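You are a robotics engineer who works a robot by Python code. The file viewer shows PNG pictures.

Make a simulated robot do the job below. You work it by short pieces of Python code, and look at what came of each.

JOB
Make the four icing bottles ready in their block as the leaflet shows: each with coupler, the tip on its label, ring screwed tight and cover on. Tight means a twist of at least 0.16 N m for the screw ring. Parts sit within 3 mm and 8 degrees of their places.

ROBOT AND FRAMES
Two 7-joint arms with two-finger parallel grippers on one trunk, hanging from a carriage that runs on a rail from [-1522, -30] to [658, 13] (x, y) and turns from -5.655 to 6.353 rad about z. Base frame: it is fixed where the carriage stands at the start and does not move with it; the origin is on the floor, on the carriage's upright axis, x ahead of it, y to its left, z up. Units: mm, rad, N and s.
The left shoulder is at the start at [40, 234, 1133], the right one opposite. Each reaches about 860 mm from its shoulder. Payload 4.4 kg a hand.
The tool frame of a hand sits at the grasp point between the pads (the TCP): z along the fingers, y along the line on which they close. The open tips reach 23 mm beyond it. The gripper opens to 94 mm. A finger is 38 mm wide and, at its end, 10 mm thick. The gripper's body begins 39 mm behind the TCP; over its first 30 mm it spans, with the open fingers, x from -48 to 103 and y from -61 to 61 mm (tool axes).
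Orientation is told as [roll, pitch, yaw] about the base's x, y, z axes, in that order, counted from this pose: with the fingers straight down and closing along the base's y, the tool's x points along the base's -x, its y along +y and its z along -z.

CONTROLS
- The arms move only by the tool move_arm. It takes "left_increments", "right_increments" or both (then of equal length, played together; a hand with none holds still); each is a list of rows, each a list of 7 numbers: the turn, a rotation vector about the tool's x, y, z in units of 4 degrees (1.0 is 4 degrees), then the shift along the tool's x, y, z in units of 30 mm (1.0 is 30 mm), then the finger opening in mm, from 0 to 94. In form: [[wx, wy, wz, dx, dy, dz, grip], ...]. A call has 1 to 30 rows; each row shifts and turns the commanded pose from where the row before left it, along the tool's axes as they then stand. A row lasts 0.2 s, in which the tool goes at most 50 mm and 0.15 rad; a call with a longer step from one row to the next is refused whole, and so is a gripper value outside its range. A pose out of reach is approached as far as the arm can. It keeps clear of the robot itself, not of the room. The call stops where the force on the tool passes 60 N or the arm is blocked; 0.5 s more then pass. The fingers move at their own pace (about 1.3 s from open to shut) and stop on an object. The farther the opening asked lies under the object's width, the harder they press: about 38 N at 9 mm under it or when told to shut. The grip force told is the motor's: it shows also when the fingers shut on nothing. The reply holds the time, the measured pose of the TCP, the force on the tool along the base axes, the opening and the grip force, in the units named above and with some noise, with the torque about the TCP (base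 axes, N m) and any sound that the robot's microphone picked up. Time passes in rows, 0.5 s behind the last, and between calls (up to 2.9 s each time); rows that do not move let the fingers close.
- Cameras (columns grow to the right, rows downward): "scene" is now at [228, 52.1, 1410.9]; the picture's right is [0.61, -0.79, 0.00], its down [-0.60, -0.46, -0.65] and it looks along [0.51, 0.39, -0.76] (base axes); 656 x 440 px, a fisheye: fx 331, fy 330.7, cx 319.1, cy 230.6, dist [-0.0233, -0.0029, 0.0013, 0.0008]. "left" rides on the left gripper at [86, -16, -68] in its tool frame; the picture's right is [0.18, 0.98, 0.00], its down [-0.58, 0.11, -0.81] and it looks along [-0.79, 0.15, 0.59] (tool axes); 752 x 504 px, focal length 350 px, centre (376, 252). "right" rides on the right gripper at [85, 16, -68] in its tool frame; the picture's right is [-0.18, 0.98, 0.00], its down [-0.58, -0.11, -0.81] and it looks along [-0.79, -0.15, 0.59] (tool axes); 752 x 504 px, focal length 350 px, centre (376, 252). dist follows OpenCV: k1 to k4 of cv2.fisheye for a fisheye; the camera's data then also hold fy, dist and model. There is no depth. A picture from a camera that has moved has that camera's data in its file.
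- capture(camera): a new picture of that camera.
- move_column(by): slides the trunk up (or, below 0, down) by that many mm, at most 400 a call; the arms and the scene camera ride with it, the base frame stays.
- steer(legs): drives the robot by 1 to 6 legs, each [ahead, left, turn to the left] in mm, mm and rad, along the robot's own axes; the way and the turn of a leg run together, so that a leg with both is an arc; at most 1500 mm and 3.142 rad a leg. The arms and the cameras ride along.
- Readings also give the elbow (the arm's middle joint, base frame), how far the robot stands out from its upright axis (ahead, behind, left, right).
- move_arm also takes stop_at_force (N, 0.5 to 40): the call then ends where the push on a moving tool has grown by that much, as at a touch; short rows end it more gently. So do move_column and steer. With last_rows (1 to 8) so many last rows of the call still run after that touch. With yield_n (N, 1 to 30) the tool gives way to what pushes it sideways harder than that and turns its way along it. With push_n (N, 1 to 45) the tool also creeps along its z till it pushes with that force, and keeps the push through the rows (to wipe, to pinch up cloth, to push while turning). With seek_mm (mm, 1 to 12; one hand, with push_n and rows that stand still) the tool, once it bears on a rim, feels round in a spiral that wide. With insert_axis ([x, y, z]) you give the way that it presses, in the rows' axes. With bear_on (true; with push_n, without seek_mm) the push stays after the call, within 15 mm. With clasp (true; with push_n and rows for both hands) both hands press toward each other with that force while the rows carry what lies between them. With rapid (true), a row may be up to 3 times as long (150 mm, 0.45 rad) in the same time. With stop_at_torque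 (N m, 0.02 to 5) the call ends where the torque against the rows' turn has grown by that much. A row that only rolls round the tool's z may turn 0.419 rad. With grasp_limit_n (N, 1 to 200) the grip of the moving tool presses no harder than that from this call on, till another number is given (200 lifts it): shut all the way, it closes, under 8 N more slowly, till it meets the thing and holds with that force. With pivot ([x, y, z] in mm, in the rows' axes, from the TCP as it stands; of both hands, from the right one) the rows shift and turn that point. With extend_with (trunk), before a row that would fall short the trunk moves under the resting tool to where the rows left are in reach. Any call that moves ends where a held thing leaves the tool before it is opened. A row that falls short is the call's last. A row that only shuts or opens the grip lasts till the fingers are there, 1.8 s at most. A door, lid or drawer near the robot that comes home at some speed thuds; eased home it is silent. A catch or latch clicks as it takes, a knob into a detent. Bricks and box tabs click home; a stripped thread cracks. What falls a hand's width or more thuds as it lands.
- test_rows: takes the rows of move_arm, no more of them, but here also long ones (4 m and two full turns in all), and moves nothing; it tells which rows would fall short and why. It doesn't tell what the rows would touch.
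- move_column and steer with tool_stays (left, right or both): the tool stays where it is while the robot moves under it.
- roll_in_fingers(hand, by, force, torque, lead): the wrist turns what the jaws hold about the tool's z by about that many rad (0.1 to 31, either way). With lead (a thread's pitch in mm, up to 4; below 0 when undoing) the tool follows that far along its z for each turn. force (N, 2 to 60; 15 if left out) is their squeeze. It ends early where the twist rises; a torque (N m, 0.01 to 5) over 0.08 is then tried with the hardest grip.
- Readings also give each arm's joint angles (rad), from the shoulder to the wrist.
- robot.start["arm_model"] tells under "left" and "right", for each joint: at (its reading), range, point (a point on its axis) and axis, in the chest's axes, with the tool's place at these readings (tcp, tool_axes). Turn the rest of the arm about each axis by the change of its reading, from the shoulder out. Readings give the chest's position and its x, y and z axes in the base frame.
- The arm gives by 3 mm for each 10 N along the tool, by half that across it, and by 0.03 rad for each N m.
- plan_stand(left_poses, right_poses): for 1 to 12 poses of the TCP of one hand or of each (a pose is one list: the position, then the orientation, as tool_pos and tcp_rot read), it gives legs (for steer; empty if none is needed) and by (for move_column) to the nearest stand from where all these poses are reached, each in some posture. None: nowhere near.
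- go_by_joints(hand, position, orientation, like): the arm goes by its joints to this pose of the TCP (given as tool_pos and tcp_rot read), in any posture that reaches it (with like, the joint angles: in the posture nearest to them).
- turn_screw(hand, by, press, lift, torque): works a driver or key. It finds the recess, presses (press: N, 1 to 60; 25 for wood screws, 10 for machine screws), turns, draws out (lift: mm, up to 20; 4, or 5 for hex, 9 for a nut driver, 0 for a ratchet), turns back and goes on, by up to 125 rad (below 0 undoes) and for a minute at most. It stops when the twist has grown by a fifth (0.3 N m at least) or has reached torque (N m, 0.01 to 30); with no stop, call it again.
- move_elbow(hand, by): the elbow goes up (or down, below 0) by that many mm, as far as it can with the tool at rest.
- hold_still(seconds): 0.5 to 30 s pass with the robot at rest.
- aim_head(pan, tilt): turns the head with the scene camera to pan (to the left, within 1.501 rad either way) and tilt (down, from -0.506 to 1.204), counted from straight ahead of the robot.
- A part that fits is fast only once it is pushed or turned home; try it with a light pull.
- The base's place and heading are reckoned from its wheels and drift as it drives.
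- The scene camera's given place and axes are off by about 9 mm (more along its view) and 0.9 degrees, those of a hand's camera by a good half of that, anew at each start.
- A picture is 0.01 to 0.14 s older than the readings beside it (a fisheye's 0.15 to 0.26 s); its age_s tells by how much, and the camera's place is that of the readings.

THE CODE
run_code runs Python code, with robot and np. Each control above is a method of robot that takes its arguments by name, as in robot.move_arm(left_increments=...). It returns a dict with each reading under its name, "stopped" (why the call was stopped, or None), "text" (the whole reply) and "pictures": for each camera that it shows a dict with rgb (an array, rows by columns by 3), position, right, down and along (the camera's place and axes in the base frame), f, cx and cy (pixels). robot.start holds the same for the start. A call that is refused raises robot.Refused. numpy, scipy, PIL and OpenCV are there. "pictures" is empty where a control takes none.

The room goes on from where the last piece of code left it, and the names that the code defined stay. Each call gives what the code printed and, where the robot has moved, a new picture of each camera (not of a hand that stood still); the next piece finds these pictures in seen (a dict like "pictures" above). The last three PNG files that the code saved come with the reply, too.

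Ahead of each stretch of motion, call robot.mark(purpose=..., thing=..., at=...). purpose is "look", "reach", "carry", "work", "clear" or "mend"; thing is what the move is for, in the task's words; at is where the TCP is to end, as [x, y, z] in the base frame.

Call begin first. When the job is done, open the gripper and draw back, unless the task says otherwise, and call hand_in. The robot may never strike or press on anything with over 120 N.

Request:
begin()

```text
The code runs in /workdir/runs/start0.
clock: 0.0
left_tool_pos: [309.0, 387.1, 1071.1]
left_tcp_rot: [0.001, 0.001, 0.001]
left_force: [0.0, 0.9, 0.9]
left_torque: [-0.01, 0.01, -0.02]
left_grip_width: 94.0
left_finger_force: 0.0
left_joint angles: [0.099, 1.747, 0.161, 2.37, 1.88, -1.623, 0.813]
left_elbow: [61.5, 600.2, 1205.6]
right_tool_pos: [619.6, 10.6, 1147.3]
right_tcp_rot: [0.0, 0.001, 0.001]
right_force: [-0.3, -0.4, -0.3]
right_torque: [-0.04, 0.02, -0.01]
right_grip_width: 93.8
right_finger_force: 0.1
right_joint angles: [1.794, 0.035, -1.41, 0.92, -1.492, 1.838, -2.229]
right_elbow: [403.8, -219.1, 1222.5]
trunk travel left (down, up): [-350.0, 420.0]
robot x, y, heading: [-1.1, 3.7, 0.004]
stands out: [675.0, 94.0, 680.0, 297.0]
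chest position: [-1.3, -0.3, 1134.0]
chest axes: [[1.0, 0.0, 0.0], [0.0, 1.0, 0.0], [0.0, 0.0, 1.0]]
head pan, tilt: [0.654, 0.866]
at 0 s; pictures: scene, right, left
```

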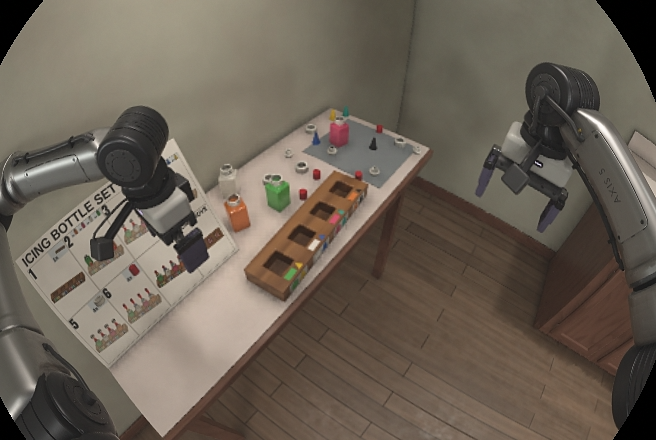

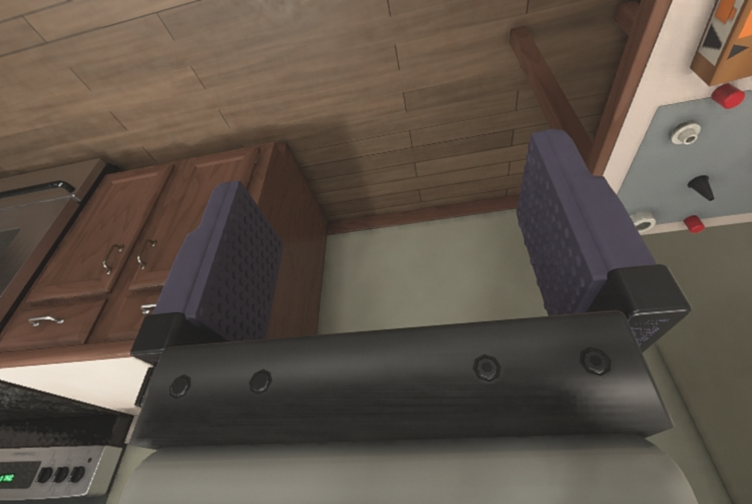

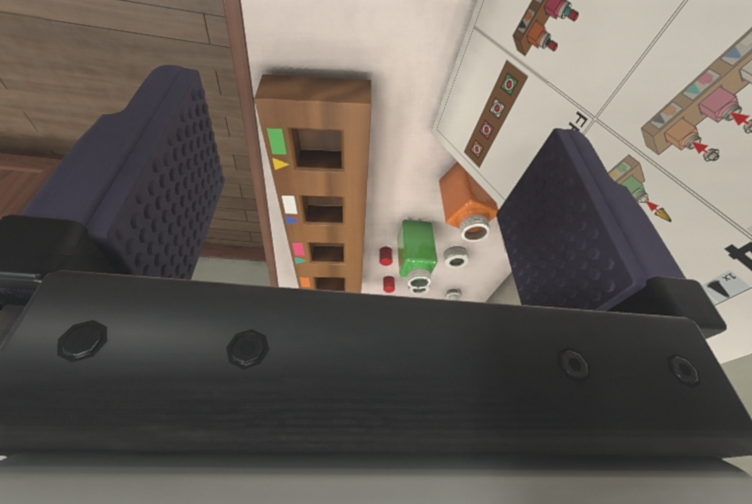

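```python
import cv2, json
from PIL import Image
print(robot.start.keys())
for k,v in robot.start.items():
    if k not in ('pictures',): print(k, v if k!='text' else '')
P=robot.start['pictures']
for k,v in P.items():
    print(k,{a:(b if a!='rgb' else b.shape) for a,b in v.items()})
def crop(img,x0,y0,x1,y1,s,name):
    im=Image.fromarray(img[y0:y1,x0:x1]).resize((int((x1-x0)*s),int((y1-y0)*s)),Image.LANCZOS); im.save(name)
crop(P['scene']['rgb'],200,90,450,320,4,'a.png')
crop(P['scene']['rgb'],0,130,250,380,4,'b.png')
```

```text
dict_keys(['stopped', 'text', 'clock', 'left_tool_pos', 'left_tcp_rot', 'left_force', 'left_torque', 'left_grip_width', 'left_finger_force', 'left_joint angles', 'left_elbow', 'right_tool_pos', 'right_tcp_rot', 'right_force', 'right_torque', 'right_grip_width', 'right_finger_force', 'right_joint angles', 'right_elbow', 'trunk travel left (down, up)', 'robot x, y, heading', 'stands out', 'chest position', 'chest axes', 'head pan, tilt', 'pictures', 'arm_model'])
stopped None
text 
clock 0.0
left_tool_pos [309.0, 387.1, 1071.1]
left_tcp_rot [0.001, 0.001, 0.001]
left_force [0.0, 0.9, 0.9]
left_torque [-0.01, 0.01, -0.02]
left_grip_width 94.0
left_finger_force 0.0
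left_joint angles [0.099, 1.747, 0.161, 2.37, 1.88, -1.623, 0.813]
left_elbow [61.5, 600.2, 1205.6]
right_tool_pos [619.6, 10.6, 1147.3]
right_tcp_rot [0.0, 0.001, 0.001]
right_force [-0.3, -0.4, -0.3]
right_torque [-0.04, 0.02, -0.01]
right_grip_width 93.8
right_finger_force 0.1
right_joint angles [1.794, 0.035, -1.41, 0.92, -1.492, 1.838, -2.229]
right_elbow [403.8, -219.1, 1222.5]
trunk travel left (down, up) [-350.0, 420.0]
robot x, y, heading [-1.1, 3.7, 0.004]
stands out [675.0, 94.0, 680.0, 297.0]
chest position [-1.3, -0.3, 1134.0]
chest axes [[1.0, 0.0, 0.0], [0.0, 1.0, 0.0], [0.0, 0.0, 1.0]]
head pan, tilt [0.654, 0.866]
arm_model {'left': {'at': [0.09861, 1.74638, 0.16109, 2.37068, 1.87972, -1.62333, 0.81332], 'range': [[-1.15192, 2.96706], [-0.40143, 2.56563], [-2.56563, 2.56563], [0.03491, 2.51327], [-2.86234, 2.86234], [-2.00713, 2.00713], [-3.00197, 3.00197]], 'point': [[40.0, 161.4, 0.0], [40.0, 234.3, 0.0], [38.1, 345.0, 19.6], [63.8, 602.2, 73.1], [156.5, 547.4, 88.1], [308.4, 386.8, 99.7], [308.4, 386.8, 44.7]], 'axis': [[0.0, -1.0, 0.0], [0.9951, 0.0, 0.0985], [0.0172, -0.9846, -0.1739], [0.2553, 0.1724, -0.9513], [-0.6859, 0.7258, -0.0525], [-0.7268, -0.6869, 0.0], [0.0, 0.0, 1.0]], 'slides': [False, False, False, False, False, False, False], 'tcp': [308.4, 386.8, -62.3], 'tool_axes': [[-1.0, 0.0003, 0.0], [0.0003, 1.0, 0.0], [0.0, 0.0, -1.0]]}, 'right': {'at': [1.79367, 0.03543, -1.40953, 0.91996, -1.49138, 1.83853, -2.22826], 'range': [[-1.15192, 2.96706], [-0.40143, 2.56563], [-2.56563, 2.56563], [0.03491, 2.51327], [-2.86234, 2.86234], [-2.00713, 2.00713], [-3.00197, 3.00197]], 'point': [[40.0, -161.4, 0.0], [40.0, -234.4, 0.0], [149.5, -238.3, 24.8], [405.0, -216.7, 87.9], [490.6, -156.8, 117.8], [621.1, 12.2, 176.4], [621.1, 12.2, 121.4]], 'axis':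 [[0.0, -1.0, 0.0], [0.2211, 0.0, -0.9752], [0.9746, -0.0353, 0.221], [-0.2238, -0.1604, 0.9614], [0.5893, 0.7633, 0.2645], [-0.7916, 0.6111, 0.0001], [-0.0001, 0.0001, -1.0]], 'slides': [False, False, False, False, False, False, False], 'tcp': [621.0, 12.2, 14.4], 'tool_axes': [[-1.0, -0.0001, 0.0001], [-0.0001, 1.0, 0.0001], [-0.0001, 0.0001, -1.0]]}}
scene {'position': array([ 228. ,   52.1, 1410.9]), 'right': array([ 0.6084, -0.7936,  0.    ]), 'down': array([-0.6044, -0.4634, -0.6481]), 'along': array([ 0.5143,  0.3943, -0.7616]), 'f': 331.0, 'cx': 319.1, 'cy': 230.6, 'fy': 330.7, 'dist': array([-0.0233, -0.0029,  0.0013,  0.0008]), 'model': 'fisheye', 'age_s': 0.248, 'rgb': (440, 656, 3)}
right {'position': array([ 536.3,   26.5, 1216.1]), 'right': array([1.839e-01, 9.829e-01, 5.000e-04]), 'down': array([ 0.5805, -0.1091,  0.8069]), 'along': array([ 0.7932, -0.1481, -0.5907]), 'f': 350.3, 'cx': 376.0, 'cy': 252.0, 'age_s': 0.041, 'rgb': (504, 752, 3)}
left {'position': array([ 221.9,  370.2, 1139.5]), 'right': array([-1.839e-01,  9.830e-01, -2.000e-04]), 'down': array([0.5801, 0.1087, 0.8072]), 'along': array([ 0.7935,  0.1483, -0.5903]), 'f': 350.3, 'cx': 376.0, 'cy': 252.0, 'age_s': 0.036, 'rgb': (504, 752, 3)}
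at 0 s; pictures: a.png, b.png
```

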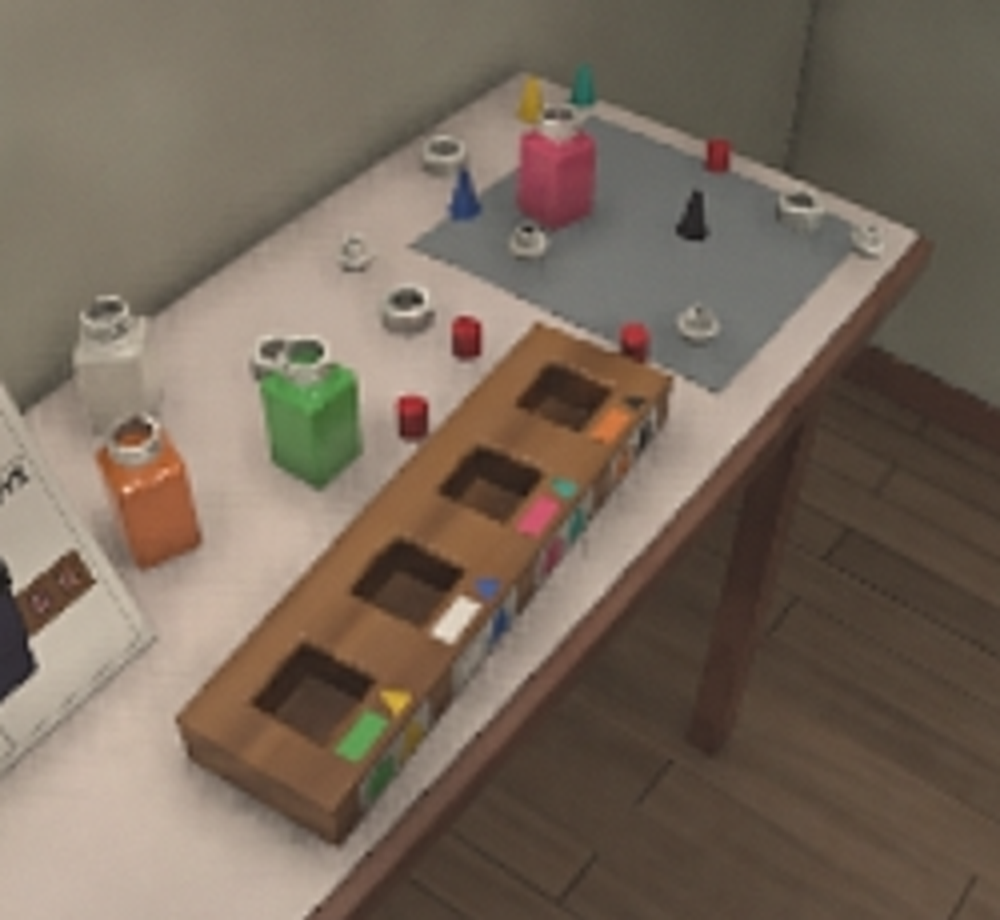

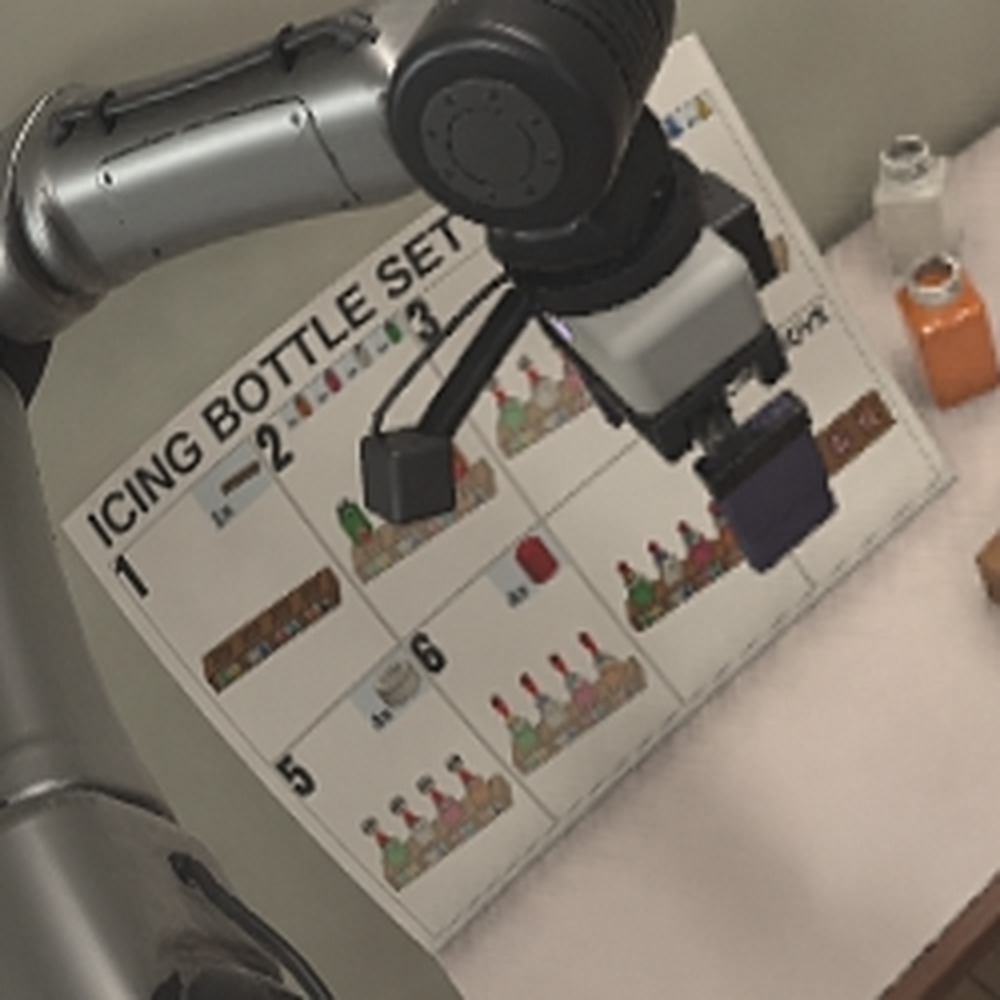

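```python
from scipy.spatial.transform import Rotation as Rot
def ray(c,u,v):
    if c.get('model')=='fisheye':
        K=np.array([[c['f'],0,c['cx']],[0,c['fy'],c['cy']],[0,0,1.]])
        xd=(u-c['cx'])/c['f']; yd=(v-c['cy'])/c['fy']; td=np.hypot(xd,yd); th=td; k=c['dist']
        for i in range(20):
            th=td/(1+k[0]*th**2+k[1]*th**4+k[2]*th**6+k[3]*th**8)
        s=np.sin(th)/max(td,1e-9); d=np.array([xd*s,yd*s,np.cos(th)])
    else:
        d=np.array([(u-c['cx'])/c['f'],(v-c['cy'])/c['f'],1.]); d/=np.linalg.norm(d)
    return np.array(c['position'],float), d[0]*np.array(c['right'])+d[1]*np.array(c['down'])+d[2]*np.array(c['along'])
def proj(c,p):
    q=np.array(p,float)-c['position']; x,y,z=q@c['right'],q@c['down'],q@c['along']
    if c.get('model')=='fisheye':
        r=np.hypot(x,y); th=np.arctan2(r,z); k=c['dist']; td=th*(1+k[0]*th**2+k[1]*th**4+k[2]*th**6+k[3]*th**8)
        return np.array([c['cx']+c['f']*td*x/r,c['cy']+c['fy']*td*y/r])
    return np.array([c['cx']+c['f']*x/z,c['cy']+c['f']*y/z])
def onz(c,u,v,z):
    o,d=ray(c,u,v); return o+d*(z-o[2])/d[2]
def tri(obs):
    A=np.zeros((3,3));b=np.zeros(3);R=[]
    for c,u,v in obs:
        o,d=ray(c,u,v); M=np.eye(3)-np.outer(d,d); A+=M;b+=M@o;R.append((M,o))
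    p=np.linalg.solve(A,b); return p,[round(float(np.linalg.norm(M@(p-o))),1) for M,o in R]
np.set_printoptions(precision=1,suppress=True)
S0,L0,R0=P['scene'],P['left'],P['right']
crop(L0['rgb'],230,50,530,320,4,'a.png')
crop(R0['rgb'],580,0,752,260,4,'b.png')
im=Image.fromarray(L0['rgb'][0:330,420:752]).resize((996,990),Image.LANCZOS).rotate(-125,expand=True,resample=Image.BICUBIC); im.save('c.png')
```

```text
at 0 s; pictures: a.png, b.png, c.png
```

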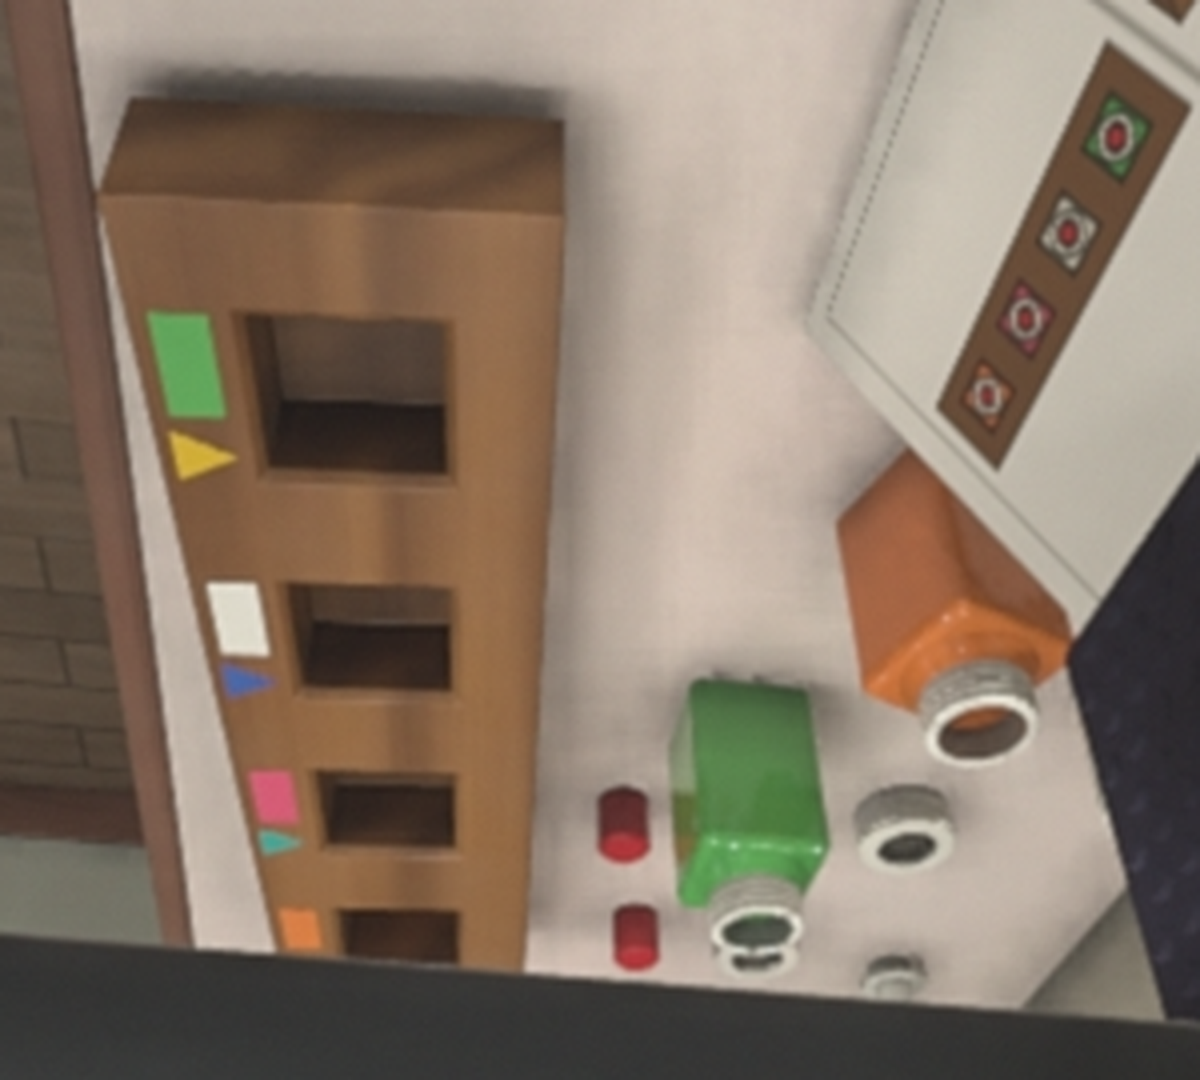

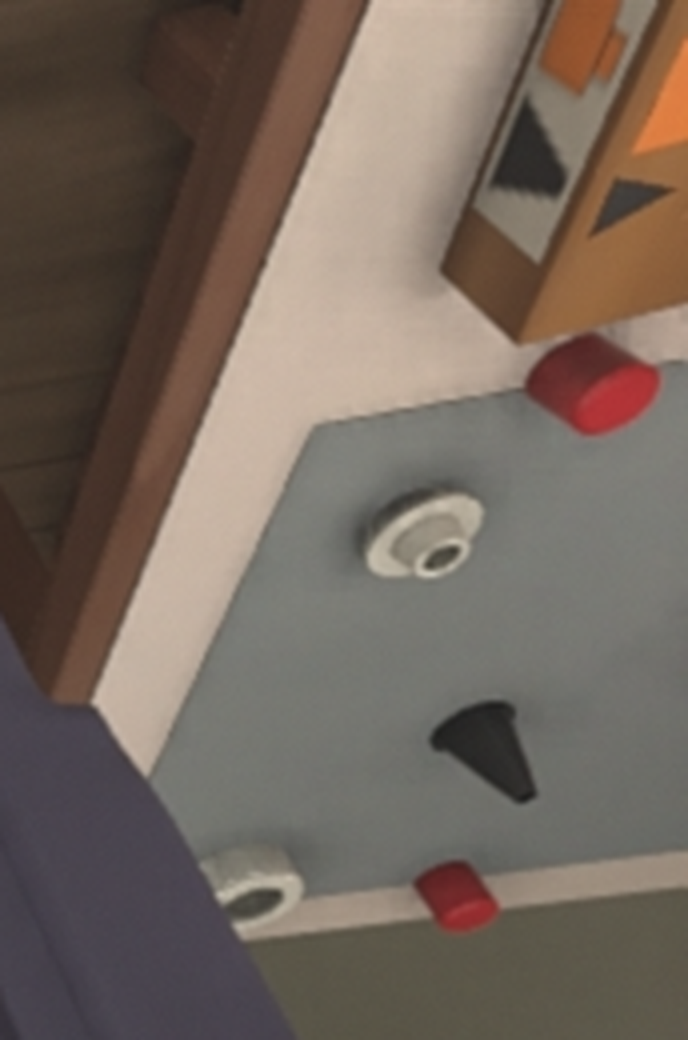

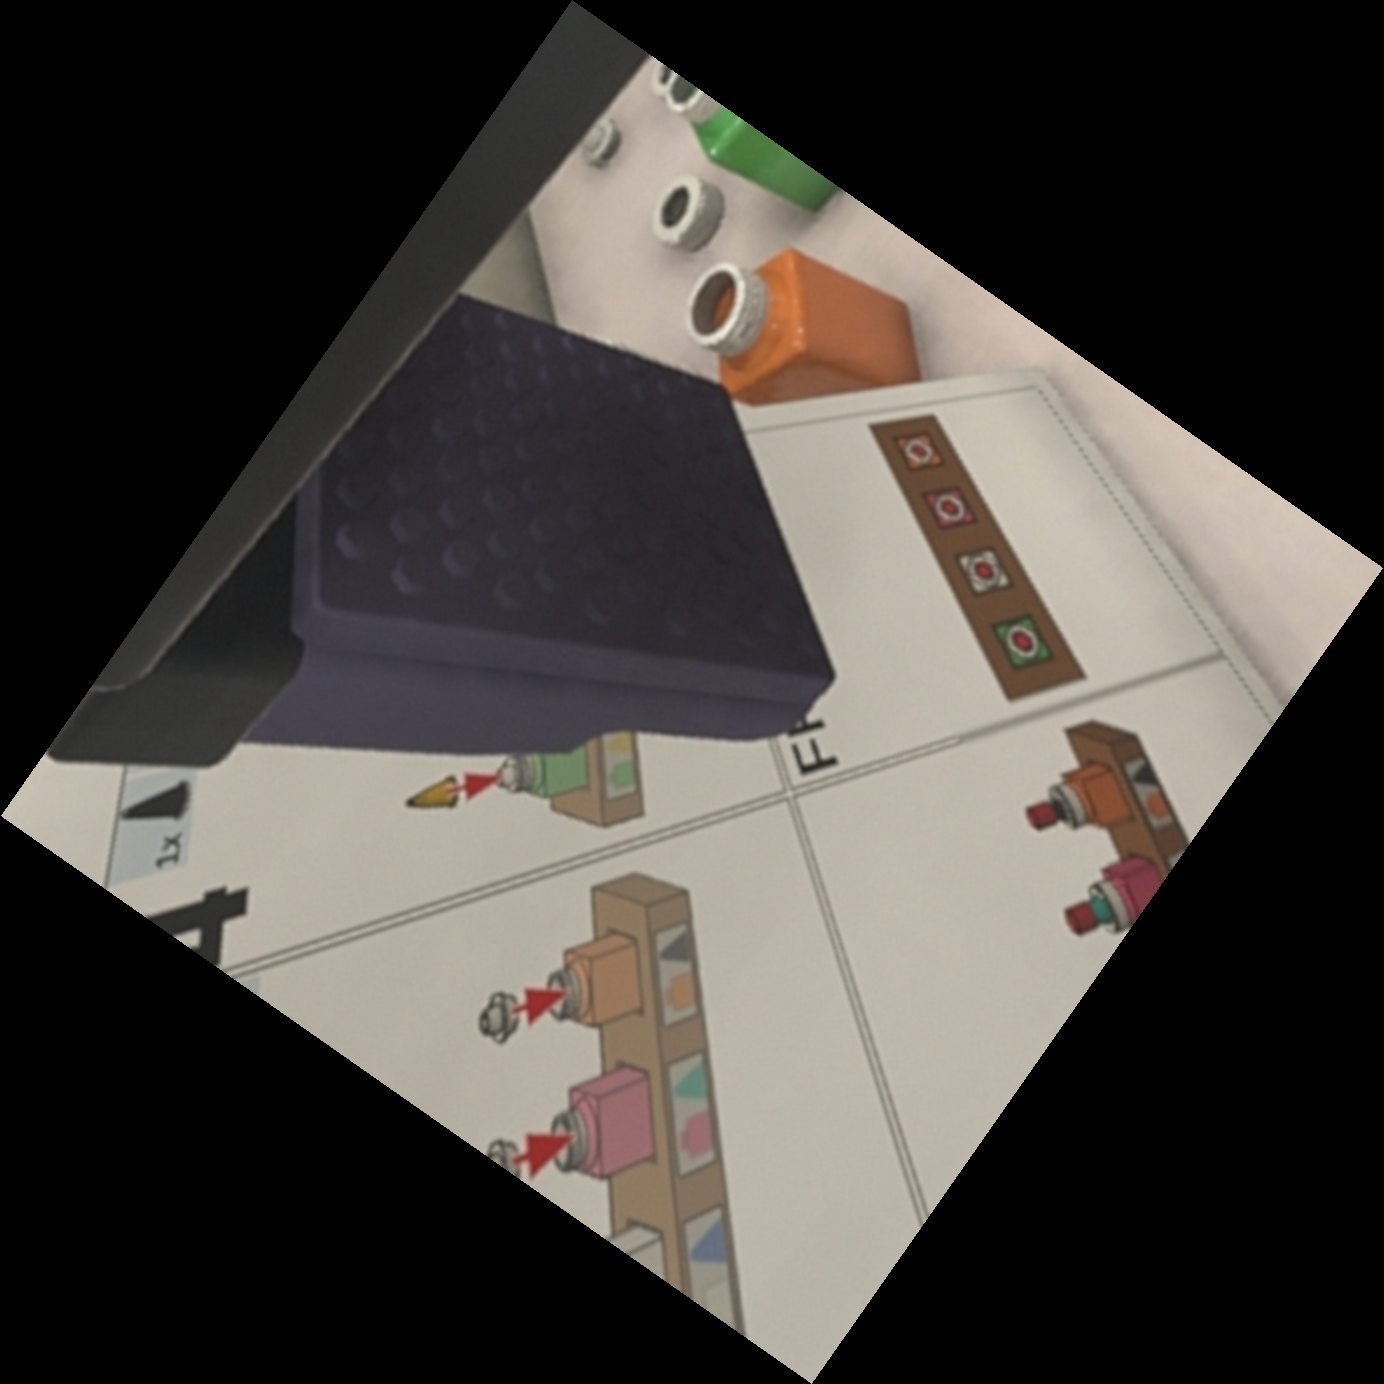

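```python
sc=lambda x,y:(S0,200+x/4-.5,90+y/4-.5)
lc=lambda x,y:(L0,230+x/4,50+y/4)
rc=lambda x,y:(R0,580+x/4,y/4)
for n,o in dict(ytri=[sc(396,700),lc(197,457)],glab=[sc(362,735),lc(187,365)],btri=[sc(487,588),lc(243,681)],ttri=[sc(565,488),lc(277,843)],
 oneck=[sc(136,437),lc(980,728)],gneck=[sc(306,352),lc(757,930)],cov1=[sc(412,402),lc(625,845)],cov2=[sc(466,324),lc(636,953)],
 bc1=[sc(178,718),lc(563,213)],bc2=[sc(335,812),lc(103,193)],bc2b=[sc(338,845),lc(131,100)],
 cov3=[sc(635,333),rc(615,395)],coup=[sc(699,313),rc(443,555)],btip=[sc(698,190),rc(527,797)],ktri=[sc(635,403),rc(625,202)],mat=[sc(718,390),rc(315,427)],cov4=[sc(718,143),rc(470,912)],bc3=[sc(672,378),rc(520,342)]).items():
    print(n,*tri(o))
for n,(x,y) in dict(tc1=(918,232),tc2=(525,72),te=(303,918),wall=(150,315),leaf=(155,640)).items():
    for z in (750,780): print(n,z,onz(*sc(x,y),z))
```

```text
ytri [501.5 317.1 839.3] [12.2, 12.2]
glab [471.6 315.9 841. ] [13.6, 13.6]
btri [596.2 327.9 834.7] [9.9, 9.9]
ttri [689.8 339.4 833.1] [8.0, 8.0]
oneck [558.1 572.4 844.3] [6.8, 6.8]
gneck [667.9 525.  862.6] [6.0, 6.0]
cov1 [725.3 487.7 792.5] [9.6, 9.6]
cov2 [817.9 512.7 790.5] [8.4, 8.4]
bc1 [422.1 405.5 828.3] [15.5, 15.5]
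bc2 [427.9 298.2 840.9] [14.0, 14.0]
bc2b [424.6 298.7 808.4] [15.5, 15.5]
cov3 [817.5 375.  857.3] [4.2, 4.2]
coup [864.  353.6 858. ] [2.8, 2.8]
btip [959.1 413.5 881.3] [5.1, 5.1]
ktri [752.3 334.3 868.1] [2.1, 2.1]
mat [829.  314.8 834.2] [3.1, 3.1]
cov4 [1043.4  443.2  869.4] [6.8, 6.8]
bc3 [784.9 328.  869.5] [2.0, 2.0]
tc1 750 [1230.8  319.   750. ]
tc1 780 [1185.3  306.9  780. ]
tc2 750 [1235.7  763.8  750. ]
tc2 780 [1189.9  731.5  780. ]
te 750 [413.6 315.6 750. ]
te 780 [405.2 303.6 780. ]
wall 750 [723.4 769.  750. ]
wall 780 [700.9 736.5 780. ]
leaf 750 [498.2 519.6 750. ]
leaf 780 [486.  498.4 780. ]
at 0 s; pictures: none, as the robot has not moved
```

```python
crop(S0['rgb'],380,60,656,400,3,'a.png')
for n,(u,v) in dict(base1=(415,196),base2=(470,220),base3=(520,243),base4=(560,265),cab=(535,326),cab2=(600,377),leg=(378,277)).items():
    print(n,onz(S0,u,v,0))
for n,(u,v) in dict(b1=(328,235),b2=(420,222),b3=(515,209),cab=(285,141),leg=(520,30)).items():
    print('R',n,onz(R0,u,v,0))
# leaflet
zt=805
A=onz(S0,239,250,zt);B=onz(S0,110,367,zt);print('leaf bottom',A,B)
e=(A-B)/np.linalg.norm(A-B)
for P0,(u,v) in ((A,(173,139)),(B,(15,261))):
    o,d=ray(S0,u,v); t=((P0-o)@e)/(d@e) ; print('top',o+t*d)
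for n,(u,v) in dict(tc1=(429.5,148),tc2=(331,108),wall=(237,169),te=(276,319),te2=(163,436),tl=(110,368)).items(): print(n,onz(S0,u,v,zt))
print(robot.plan_stand(right_poses=[[480,350,900,0,0,1.57],[750,370,900,0,0,1.57],[1100,650,820,0,0,1.57],[1100,320,820,0,0,1.57],[600,680,850,0,0,1.57]]))
```

```text
base1 [1783.5  473.4    0. ]
base2 [1822.8   88.     0. ]
base3 [1864.1 -276.3    0. ]
base4 [1880.6 -600.1    0. ]
cab [1349.8 -531.4    0. ]
cab2 [ 1280.8 -1085.2     0. ]
leg [1116.9  356.3    0. ]
R b1 [1964.6 -509.2    0. ]
R b2 [1949.3   -1.7    0. ]
R b3 [1938.2  476.8    0. ]
R cab [1342.9 -503.4    0. ]
R leg [1089.1  385.3    0. ]
leaf bottom [475.9 478.2 805. ] [ 67.1 486.1 805. ]
top [ 478.8  629.6 1060.1]
top [  69.5  609.1 1077.3]
tc1 [1145.8  294.3  805. ]
tc2 [1149.1  701.5  805. ]
wall [679.8 706.6 805. ]
te [399.1 292.4 805. ]
te2 [ 64.7 291.  805. ]
tl [ 65.7 484.2 805. ]
{'stopped': None, 'text': 'legs: [[580.9, 11.3, 0.0], [0.0, 0.0, 1.571]]\nby: -100.0', 'legs': [[580.9, 11.3, 0.0], [0.0, 0.0, 1.571]], 'by': -100.0, 'pictures': {}}
at 0 s; pictures: scene, a.png
```

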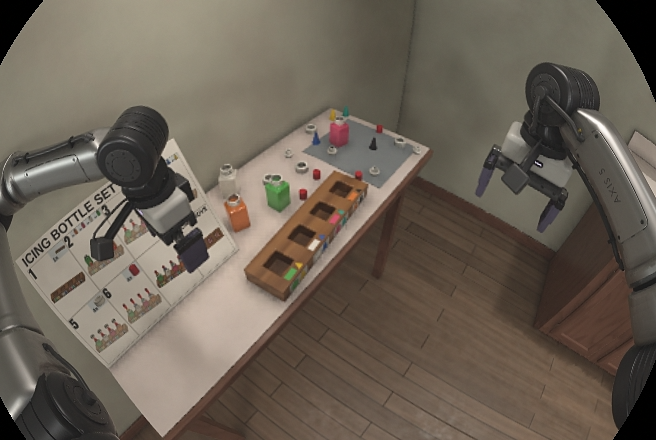

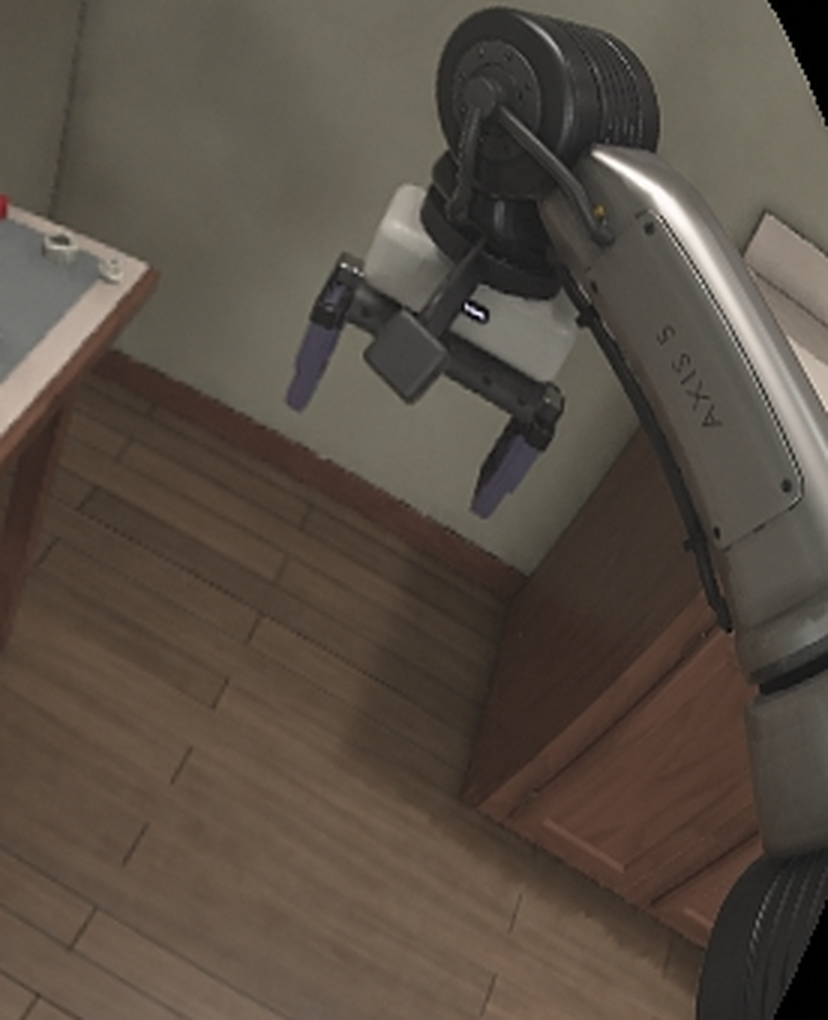

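```python
def Rtool(rpy): return Rot.from_euler('xyz',rpy).as_matrix()@np.diag([-1.,1,-1])
def overlay(c,pts,box,s,name,lines=None):
    x0,y0,x1,y1=box
    im=np.array(Image.fromarray(c['rgb'][y0:y1,x0:x1]).resize((int((x1-x0)*s),int((y1-y0)*s)),Image.LANCZOS))
    off=0.5 if c.get('model')=='fisheye' else 0.0
    for p in pts:
        u=(proj(c,p)+off-[x0,y0])*s
        cv2.circle(im,(int(round(u[0])),int(round(u[1]))),2,(255,255,0),-1)
    for L in (lines or []):
        U=np.array([(proj(c,p)+off-[x0,y0])*s for p in L])
        cv2.polylines(im,[np.round(U*16).astype(np.int32)],False,(0,255,255),1,cv2.LINE_AA,4)
    Image.fromarray(im).save(name)
st=robot.start
def tips(r,h,w=None):
    p=np.array(r[h+'_tool_pos']);R=Rtool(r[h+'_tcp_rot']);w=r[h+'_grip_width'] if w is None else w
    return [[p+R@np.array([x,s*(w/2+t),23]) for x,t in ((-19,0),(19,0),(19,10),(-19,10),(-19,0))] for s in (-1,1)]
overlay(S0,[],(460,130,590,250),8,'a.png',tips(st,'right'))
overlay(S0,[],(140,190,240,290),8,'b.png',tips(st,'left'))
overlay(R0,[],(100,90,720,400),2,'c.png',tips(st,'right'))
for u,v in ((403,160),(408,100),(414,20)):
    o,d=ray(S0,u,v); print(o+d*(1900-o[0])/d[0])
```

```text
[1900.   646.9  135. ]
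[1900.   686.3  564.4]
[1900.   717.5 1052.7]
at 0 s; pictures: a.png, b.png, c.png
```

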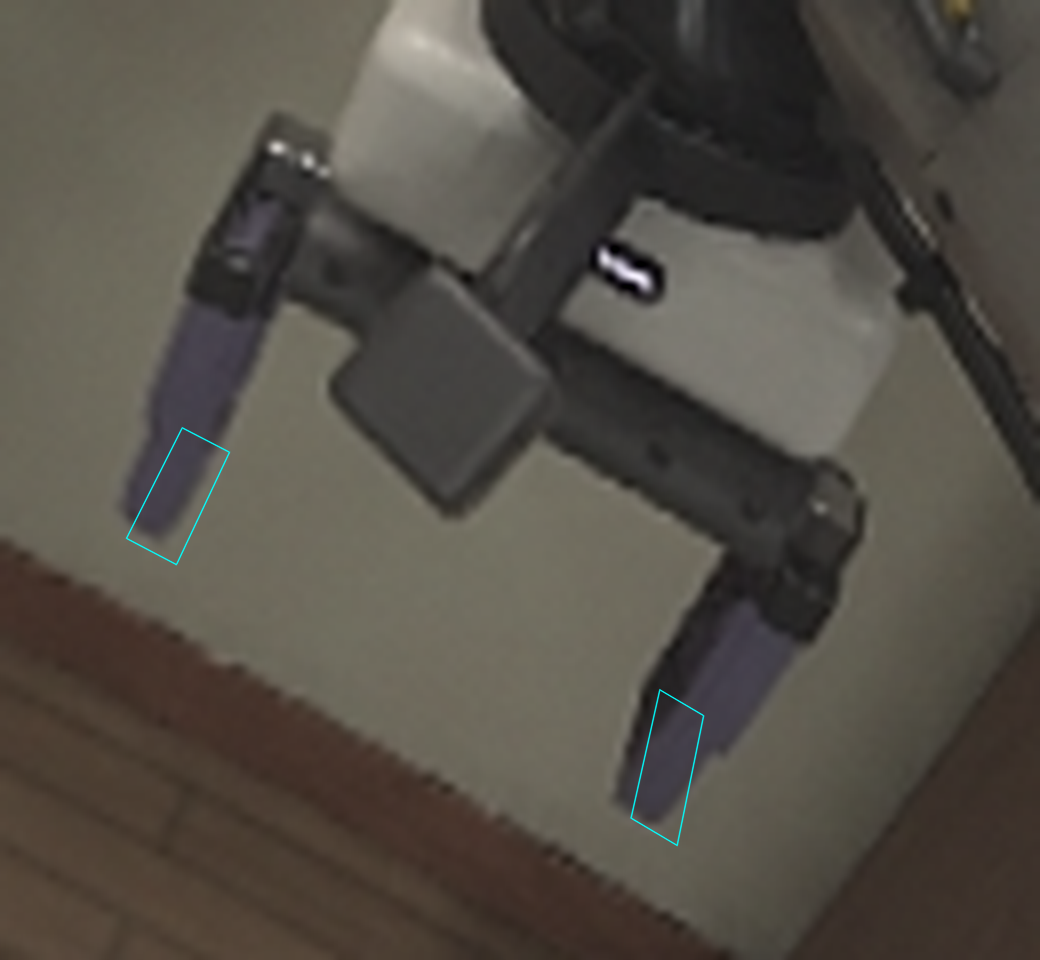

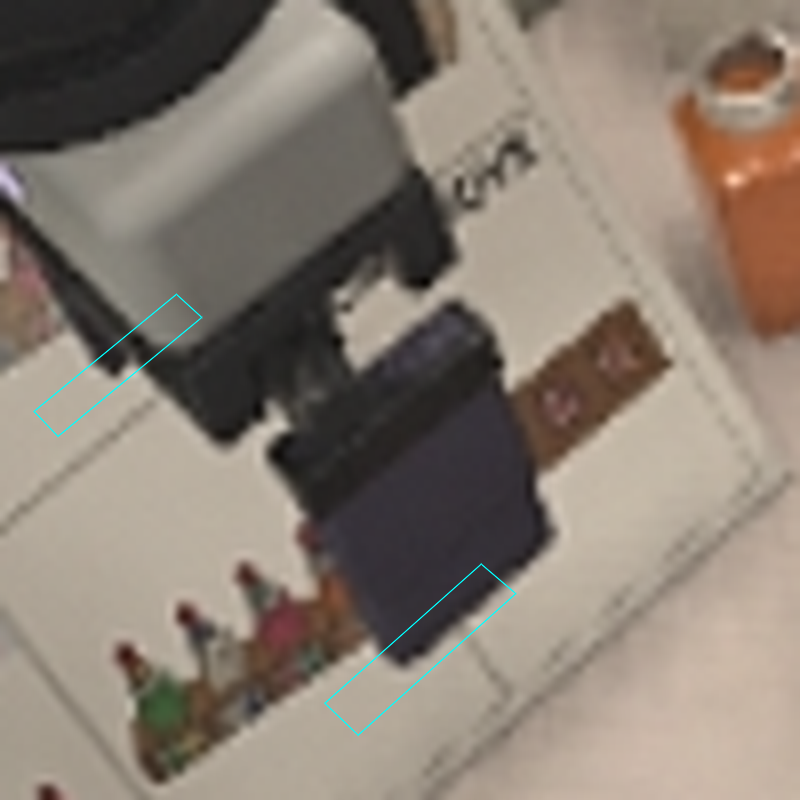

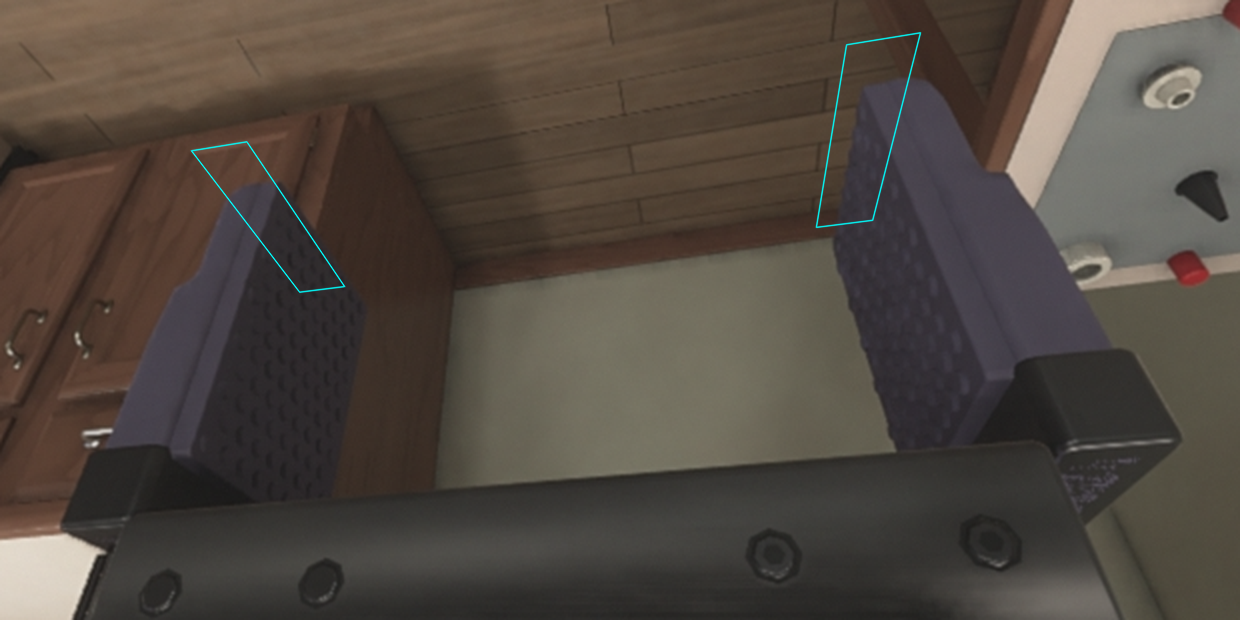

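```python
np.set_printoptions(precision=2,suppress=True)
cs=[robot.capture(camera='right') for i in range(6)]
print(cs[0].keys()); print(cs[0]['text'])
for c in cs:
    p=c['pictures']['right']; print(c.get('clock'),c.get('right_tool_pos'),c.get('right_tcp_rot'),p['position'],p['along']*1000)
print(np.std(np.array([c['pictures']['right']['rgb'] for c in cs],float),axis=0).mean())
for x,y in ((1125,890),(1025,1005),(70,0),(190,945)): print(onz(*lc(x,y),805))
```

```text
dict_keys(['stopped', 'text', 'taken', 'pictures'])
taken
None None None [ 536.3   26.5 1216.1] [ 793.2 -148.1 -590.7]
None None None [ 536.3   26.5 1216.1] [ 793.2 -148.1 -590.7]
None None None [ 536.3   26.5 1216.1] [ 793.2 -148.1 -590.7]
None None None [ 536.3   26.5 1216.1] [ 793.2 -148.1 -590.7]
None None None [ 536.3   26.5 1216.1] [ 793.2 -148.1 -590.7]
None None None [ 536.3   26.5 1216.1] [ 793.2 -148.1 -590.7]
6.720090396550616
[687.77 699.19 805.  ]
[795.1  701.96 805.  ]
[388.71 283.07 805.  ]
[811.93 293.35 805.  ]
at 0 s; pictures: none, as the robot has not moved
```

```python
from scipy.spatial.transform import Slerp
import pickle, time
def Ryaw(yaw): return Rtool([0,0,yaw])
def rpy_of(R): return Rot.from_matrix(R@np.diag([-1.,1,-1])).as_euler('xyz')
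last=robot.start
cur={h:(np.array(last[h+'_tool_pos']),Rtool(last[h+'_tcp_rot'])) for h in ('left','right')}
gripc={'left':94.,'right':94.}
LOG=[]
def rows_from(p0,R0_,poses):
    rows=[];p,R=p0,R0_
    for q,Q,g in poses:
        w=Rot.from_matrix(R.T@Q).as_rotvec()/np.radians(4); d=R.T@(q-p)/30
        rows.append([float(x) for x in (*w,*d,g)]); p,R=q,Q
    return rows
def path(p0,R0_,g0,wps,v=42.,w=0.13,blend=40.,nmin=2,ease=2):
    """wps: list of (pos,R,grip). Rounded polyline, eased in and out."""
    Ps=[np.array(p0,float)]+[np.array(a[0],float) for a in wps]; Rs=[R0_]+[a[1] for a in wps]; Gs=[g0]+[a[2] for a in wps]
    cost=[max(np.linalg.norm(Ps[i+1]-Ps[i])/v,Rot.from_matrix(Rs[i].T@Rs[i+1]).magnitude()/w,1e-4) for i in range(len(wps))]
    T=np.r_[0,np.cumsum(cost)]; sl=Slerp(T,Rot.from_matrix(Rs)); Ps=np.array(Ps)
    def pos(t):
        for i in range(1,len(T)-1):
            la,lb=np.linalg.norm(Ps[i]-Ps[i-1]),np.linalg.norm(Ps[i+1]-Ps[i]); b=min(blend,la*.45,lb*.45)
            if b<1e-3: continue
            ta,tb=T[i]-cost[i-1]*b/la,T[i]+cost[i]*b/lb
            if ta<t<tb:
                s=0.5*(t-ta)/(T[i]-ta) if t<T[i] else 0.5+0.5*(t-T[i])/(tb-T[i])
                A=Ps[i]+(Ps[i-1]-Ps[i])*b/la;B=Ps[i]+(Ps[i+1]-Ps[i])*b/lb
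                return (1-s)**2*A+2*s*(1-s)*Ps[i]+s*s*B
        return np.array([np.interp(t,T,Ps[:,k]) for k in range(3)])
    n=nmin
    while True:
        sp=np.array([min(1,(i+1)/(ease+1),(n-i)/(ease+1)) for i in range(n)])
        if sp.sum()>=T[-1] or n>=30: break
        n+=1
    ts=np.clip(np.cumsum(sp)/sp.sum()*T[-1],0,T[-1])
    out=[]
    for t in ts:
        i=min(np.searchsorted(T,t-1e-9),len(T)-1)
        out.append((pos(t),sl(t).as_matrix(),float(Gs[max(i,1)])))
    return out
def show(r,h='right'):
    print('t',r['clock'],'stop',r['stopped'],'pos',r[h+'_tool_pos'],'rot',r[h+'_tcp_rot'],'F',r[h+'_force'],'T',r[h+'_torque'],'w',r[h+'_grip_width'],r[h+'_finger_force'])
def test(wps,h='right',frm=None,**k):
    p,R=cur[h]; rows=rows_from(p,R,path(p,R,gripc[h],wps,**k))
    r=robot.test_rows(**{h+'_increments':rows}); print(len(rows),r['text']); return r
wp=[(np.array([290,-90,1060.]),Ryaw(0),94)]
test(wp)
```

```text
11 every row is in reach
at 0 s; pictures: scene
```

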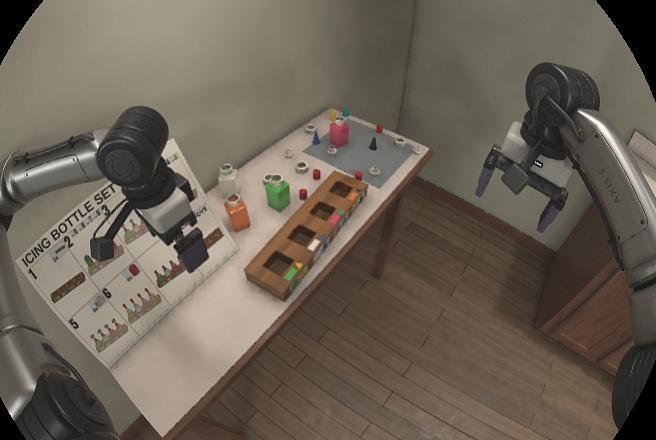

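```python
V={}
def snap(name,cam='right',n=8):
    cs=[robot.capture(camera=cam)['pictures'][cam] for i in range(n)]
    c=dict(cs[-1]); c['rgb']=np.mean([x['rgb'] for x in cs],axis=0).round().astype(np.uint8); c['cam']=cam
    c['read']={k:v for k,v in last.items() if k not in('pictures','arm_model','text')}; c['cmd']={h:(cur[h][0].copy(),cur[h][1].copy()) for h in cur}
    V[name]=c; return c
t0=time.time()
snap('s0','scene');snap('l0','left');snap('r0','right'); print(time.time()-t0)
def do(poses,h='right',**kw):
    global last
    p,R=cur[h]; rows=rows_from(p,R,poses)
    r=robot.move_arm(**{h+'_increments':rows},**kw); last=r; LOG.append({k:v for k,v in r.items() if k!='pictures'})
    gripc[h]=poses[-1][2]
    if r['stopped'] or any(k in kw for k in('push_n','yield_n')): cur[h]=(np.array(r[h+'_tool_pos']),Rtool(r[h+'_tcp_rot']))
    else: cur[h]=(poses[-1][0].copy(),poses[-1][1].copy())
    show(r,h); return r
def go(wps,h='right',kw={},**k):
    p,R=cur[h]; return do(path(p,R,gripc[h],wps,**k),h,**kw)
robot.mark(purpose='reach',thing='icing bottles',at=[290,-90,1060])
r=go(wp); print(r['text']); print(r['pictures']['right']['position'])
```

```text
14.5742826461792
t 2.7 stop None pos [290.1, -87.9, 1059.8] rot [0.0, -0.001, 0.001] F [-0.6, 1.1, 0.3] T [0.0, 0.01, 0.02] w 93.8 0.1
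clock: 2.7
left_tool_pos: [309.0, 387.2, 1071.3]
left_tcp_rot: [0.001, 0.001, 0.001]
left_force: [-0.4, -0.2, -0.5]
left_torque: [-0.02, -0.04, 0.01]
left_grip_width: 94.0
left_finger_force: 0.0
left_joint angles: [0.099, 1.747, 0.161, 2.37, 1.88, -1.623, 0.813]
left_elbow: [61.5, 600.2, 1205.6]
right_tool_pos: [290.1, -87.9, 1059.8]
right_tcp_rot: [0.0, -0.001, 0.001]
right_force: [-0.6, 1.1, 0.3]
right_torque: [0.0, 0.01, 0.02]
right_grip_width: 93.8
right_finger_force: 0.1
right_joint angles: [1.754, 0.555, -1.41, 2.44, -1.276, 1.614, -1.239]
right_elbow: [369.8, -406.7, 1201.6]
right joints allow a turn about the tool's z of: [5.236, -1.745]
trunk travel left (down, up): [-350.0, 420.0]
robot x, y, heading: [-1.1, 3.7, 0.004]
stands out: [442.0, 94.0, 680.0, 474.0]
chest position: [-1.3, -0.3, 1133.9]
chest axes: [[1.0, 0.0, 0.0], [0.0, 1.0, 0.0], [0.0, 0.0, 1.0]]
head pan, tilt: [0.654, 0.866]
Traceback (most recent call last):
  File "code8", line 21, in <module>
    r=go(wp); print(r['text']); print(r['pictures']['right']['position'])
                                      ~~~~~~~~~~~~~^^^^^^^^^
KeyError: 'right'
at 3 s; pictures: scene, right
```

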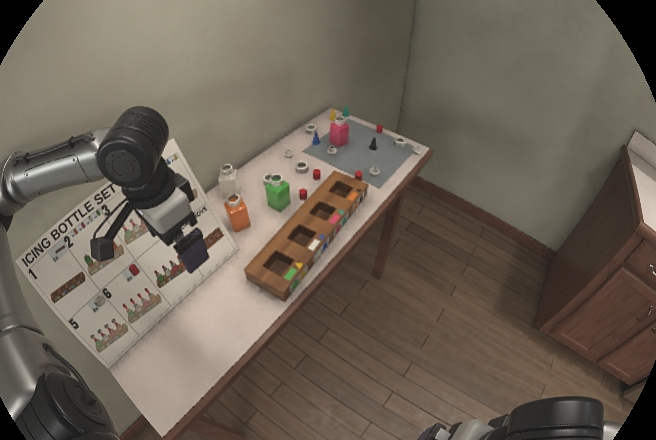

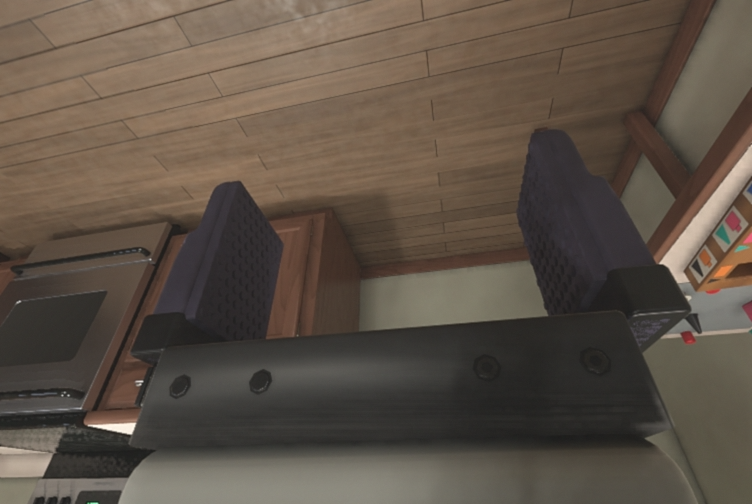

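```python
c=seen['right']; print(c['position'])
crop(c['rgb'],580,0,752,260,4,'a.png')
for u,v in ((690,0),(645,105),(716,0),(360,279),(520,261)): print(onz(c,u,v,0))
```

```text
[ 205.1  -74.1 1129.3]
[726.4  709.96   0.  ]
[1045.02  720.34    0.  ]
[739.64 780.45   0.  ]
[1975.38 -503.31    0.  ]
[1956.12  428.37    0.  ]
at 3 s; pictures: a.png
```

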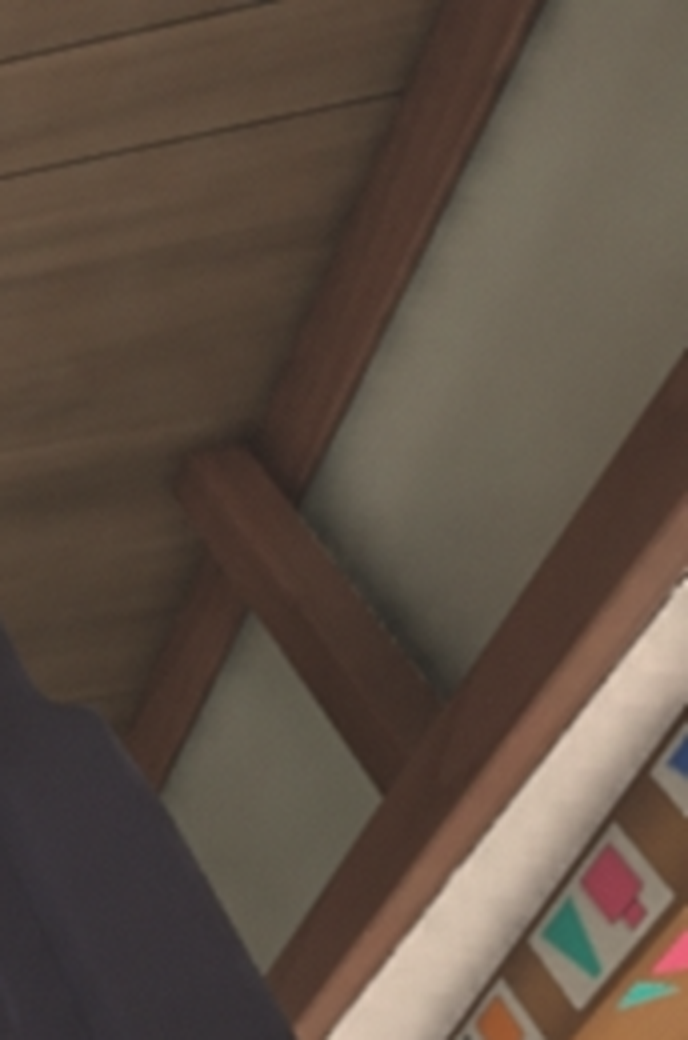

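```python
snap('r0b','right',4)
robot.mark(purpose='reach',thing='icing bottles',at=[702,310,1060])
r=robot.steer(legs=[[640,12.6,0],[0,0,1.66]]); last=r; LOG.append({k:v for k,v in r.items() if k!='pictures'}); print(r['text'])
cur={h:(np.array(last[h+'_tool_pos']),Rtool(last[h+'_tcp_rot'])) for h in ('left','right')}
```

```text
clock: 10.2
left_tool_pos: [246.4, 292.8, 1071.4]
left_tcp_rot: [-0.001, 0.0, 1.64]
left_force: [0.8, -0.6, -0.2]
left_torque: [0.05, 0.0, 0.03]
left_grip_width: 94.0
left_finger_force: 0.1
left_joint angles: [0.099, 1.745, 0.161, 2.37, 1.88, -1.623, 0.813]
left_elbow: [48.9, 33.5, 1205.5]
right_tool_pos: [722.5, 309.4, 1059.8]
right_tcp_rot: [0.0, 0.001, 1.637]
right_force: [-0.3, 0.3, 0.7]
right_torque: [0.01, 0.0, -0.02]
right_grip_width: 93.8
right_finger_force: 0.0
right_joint angles: [1.752, 0.555, -1.412, 2.438, -1.276, 1.616, -1.241]
right_elbow: [1031.3, 407.9, 1198.0]
trunk travel left (down, up): [-350.0, 420.0]
robot x, y, heading: [650.3, 14.9, 1.635]
stands out: [442.0, 94.0, 680.0, 474.0]
chest position: [654.9, 12.5, 1133.5]
chest axes: [[-0.0687, 0.9976, 0.0], [-0.9976, -0.0687, 0.0001], [0.0001, 0.0001, 1.0]]
head pan, tilt: [0.654, 0.866]
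at 10 s; pictures: scene, right, left
```

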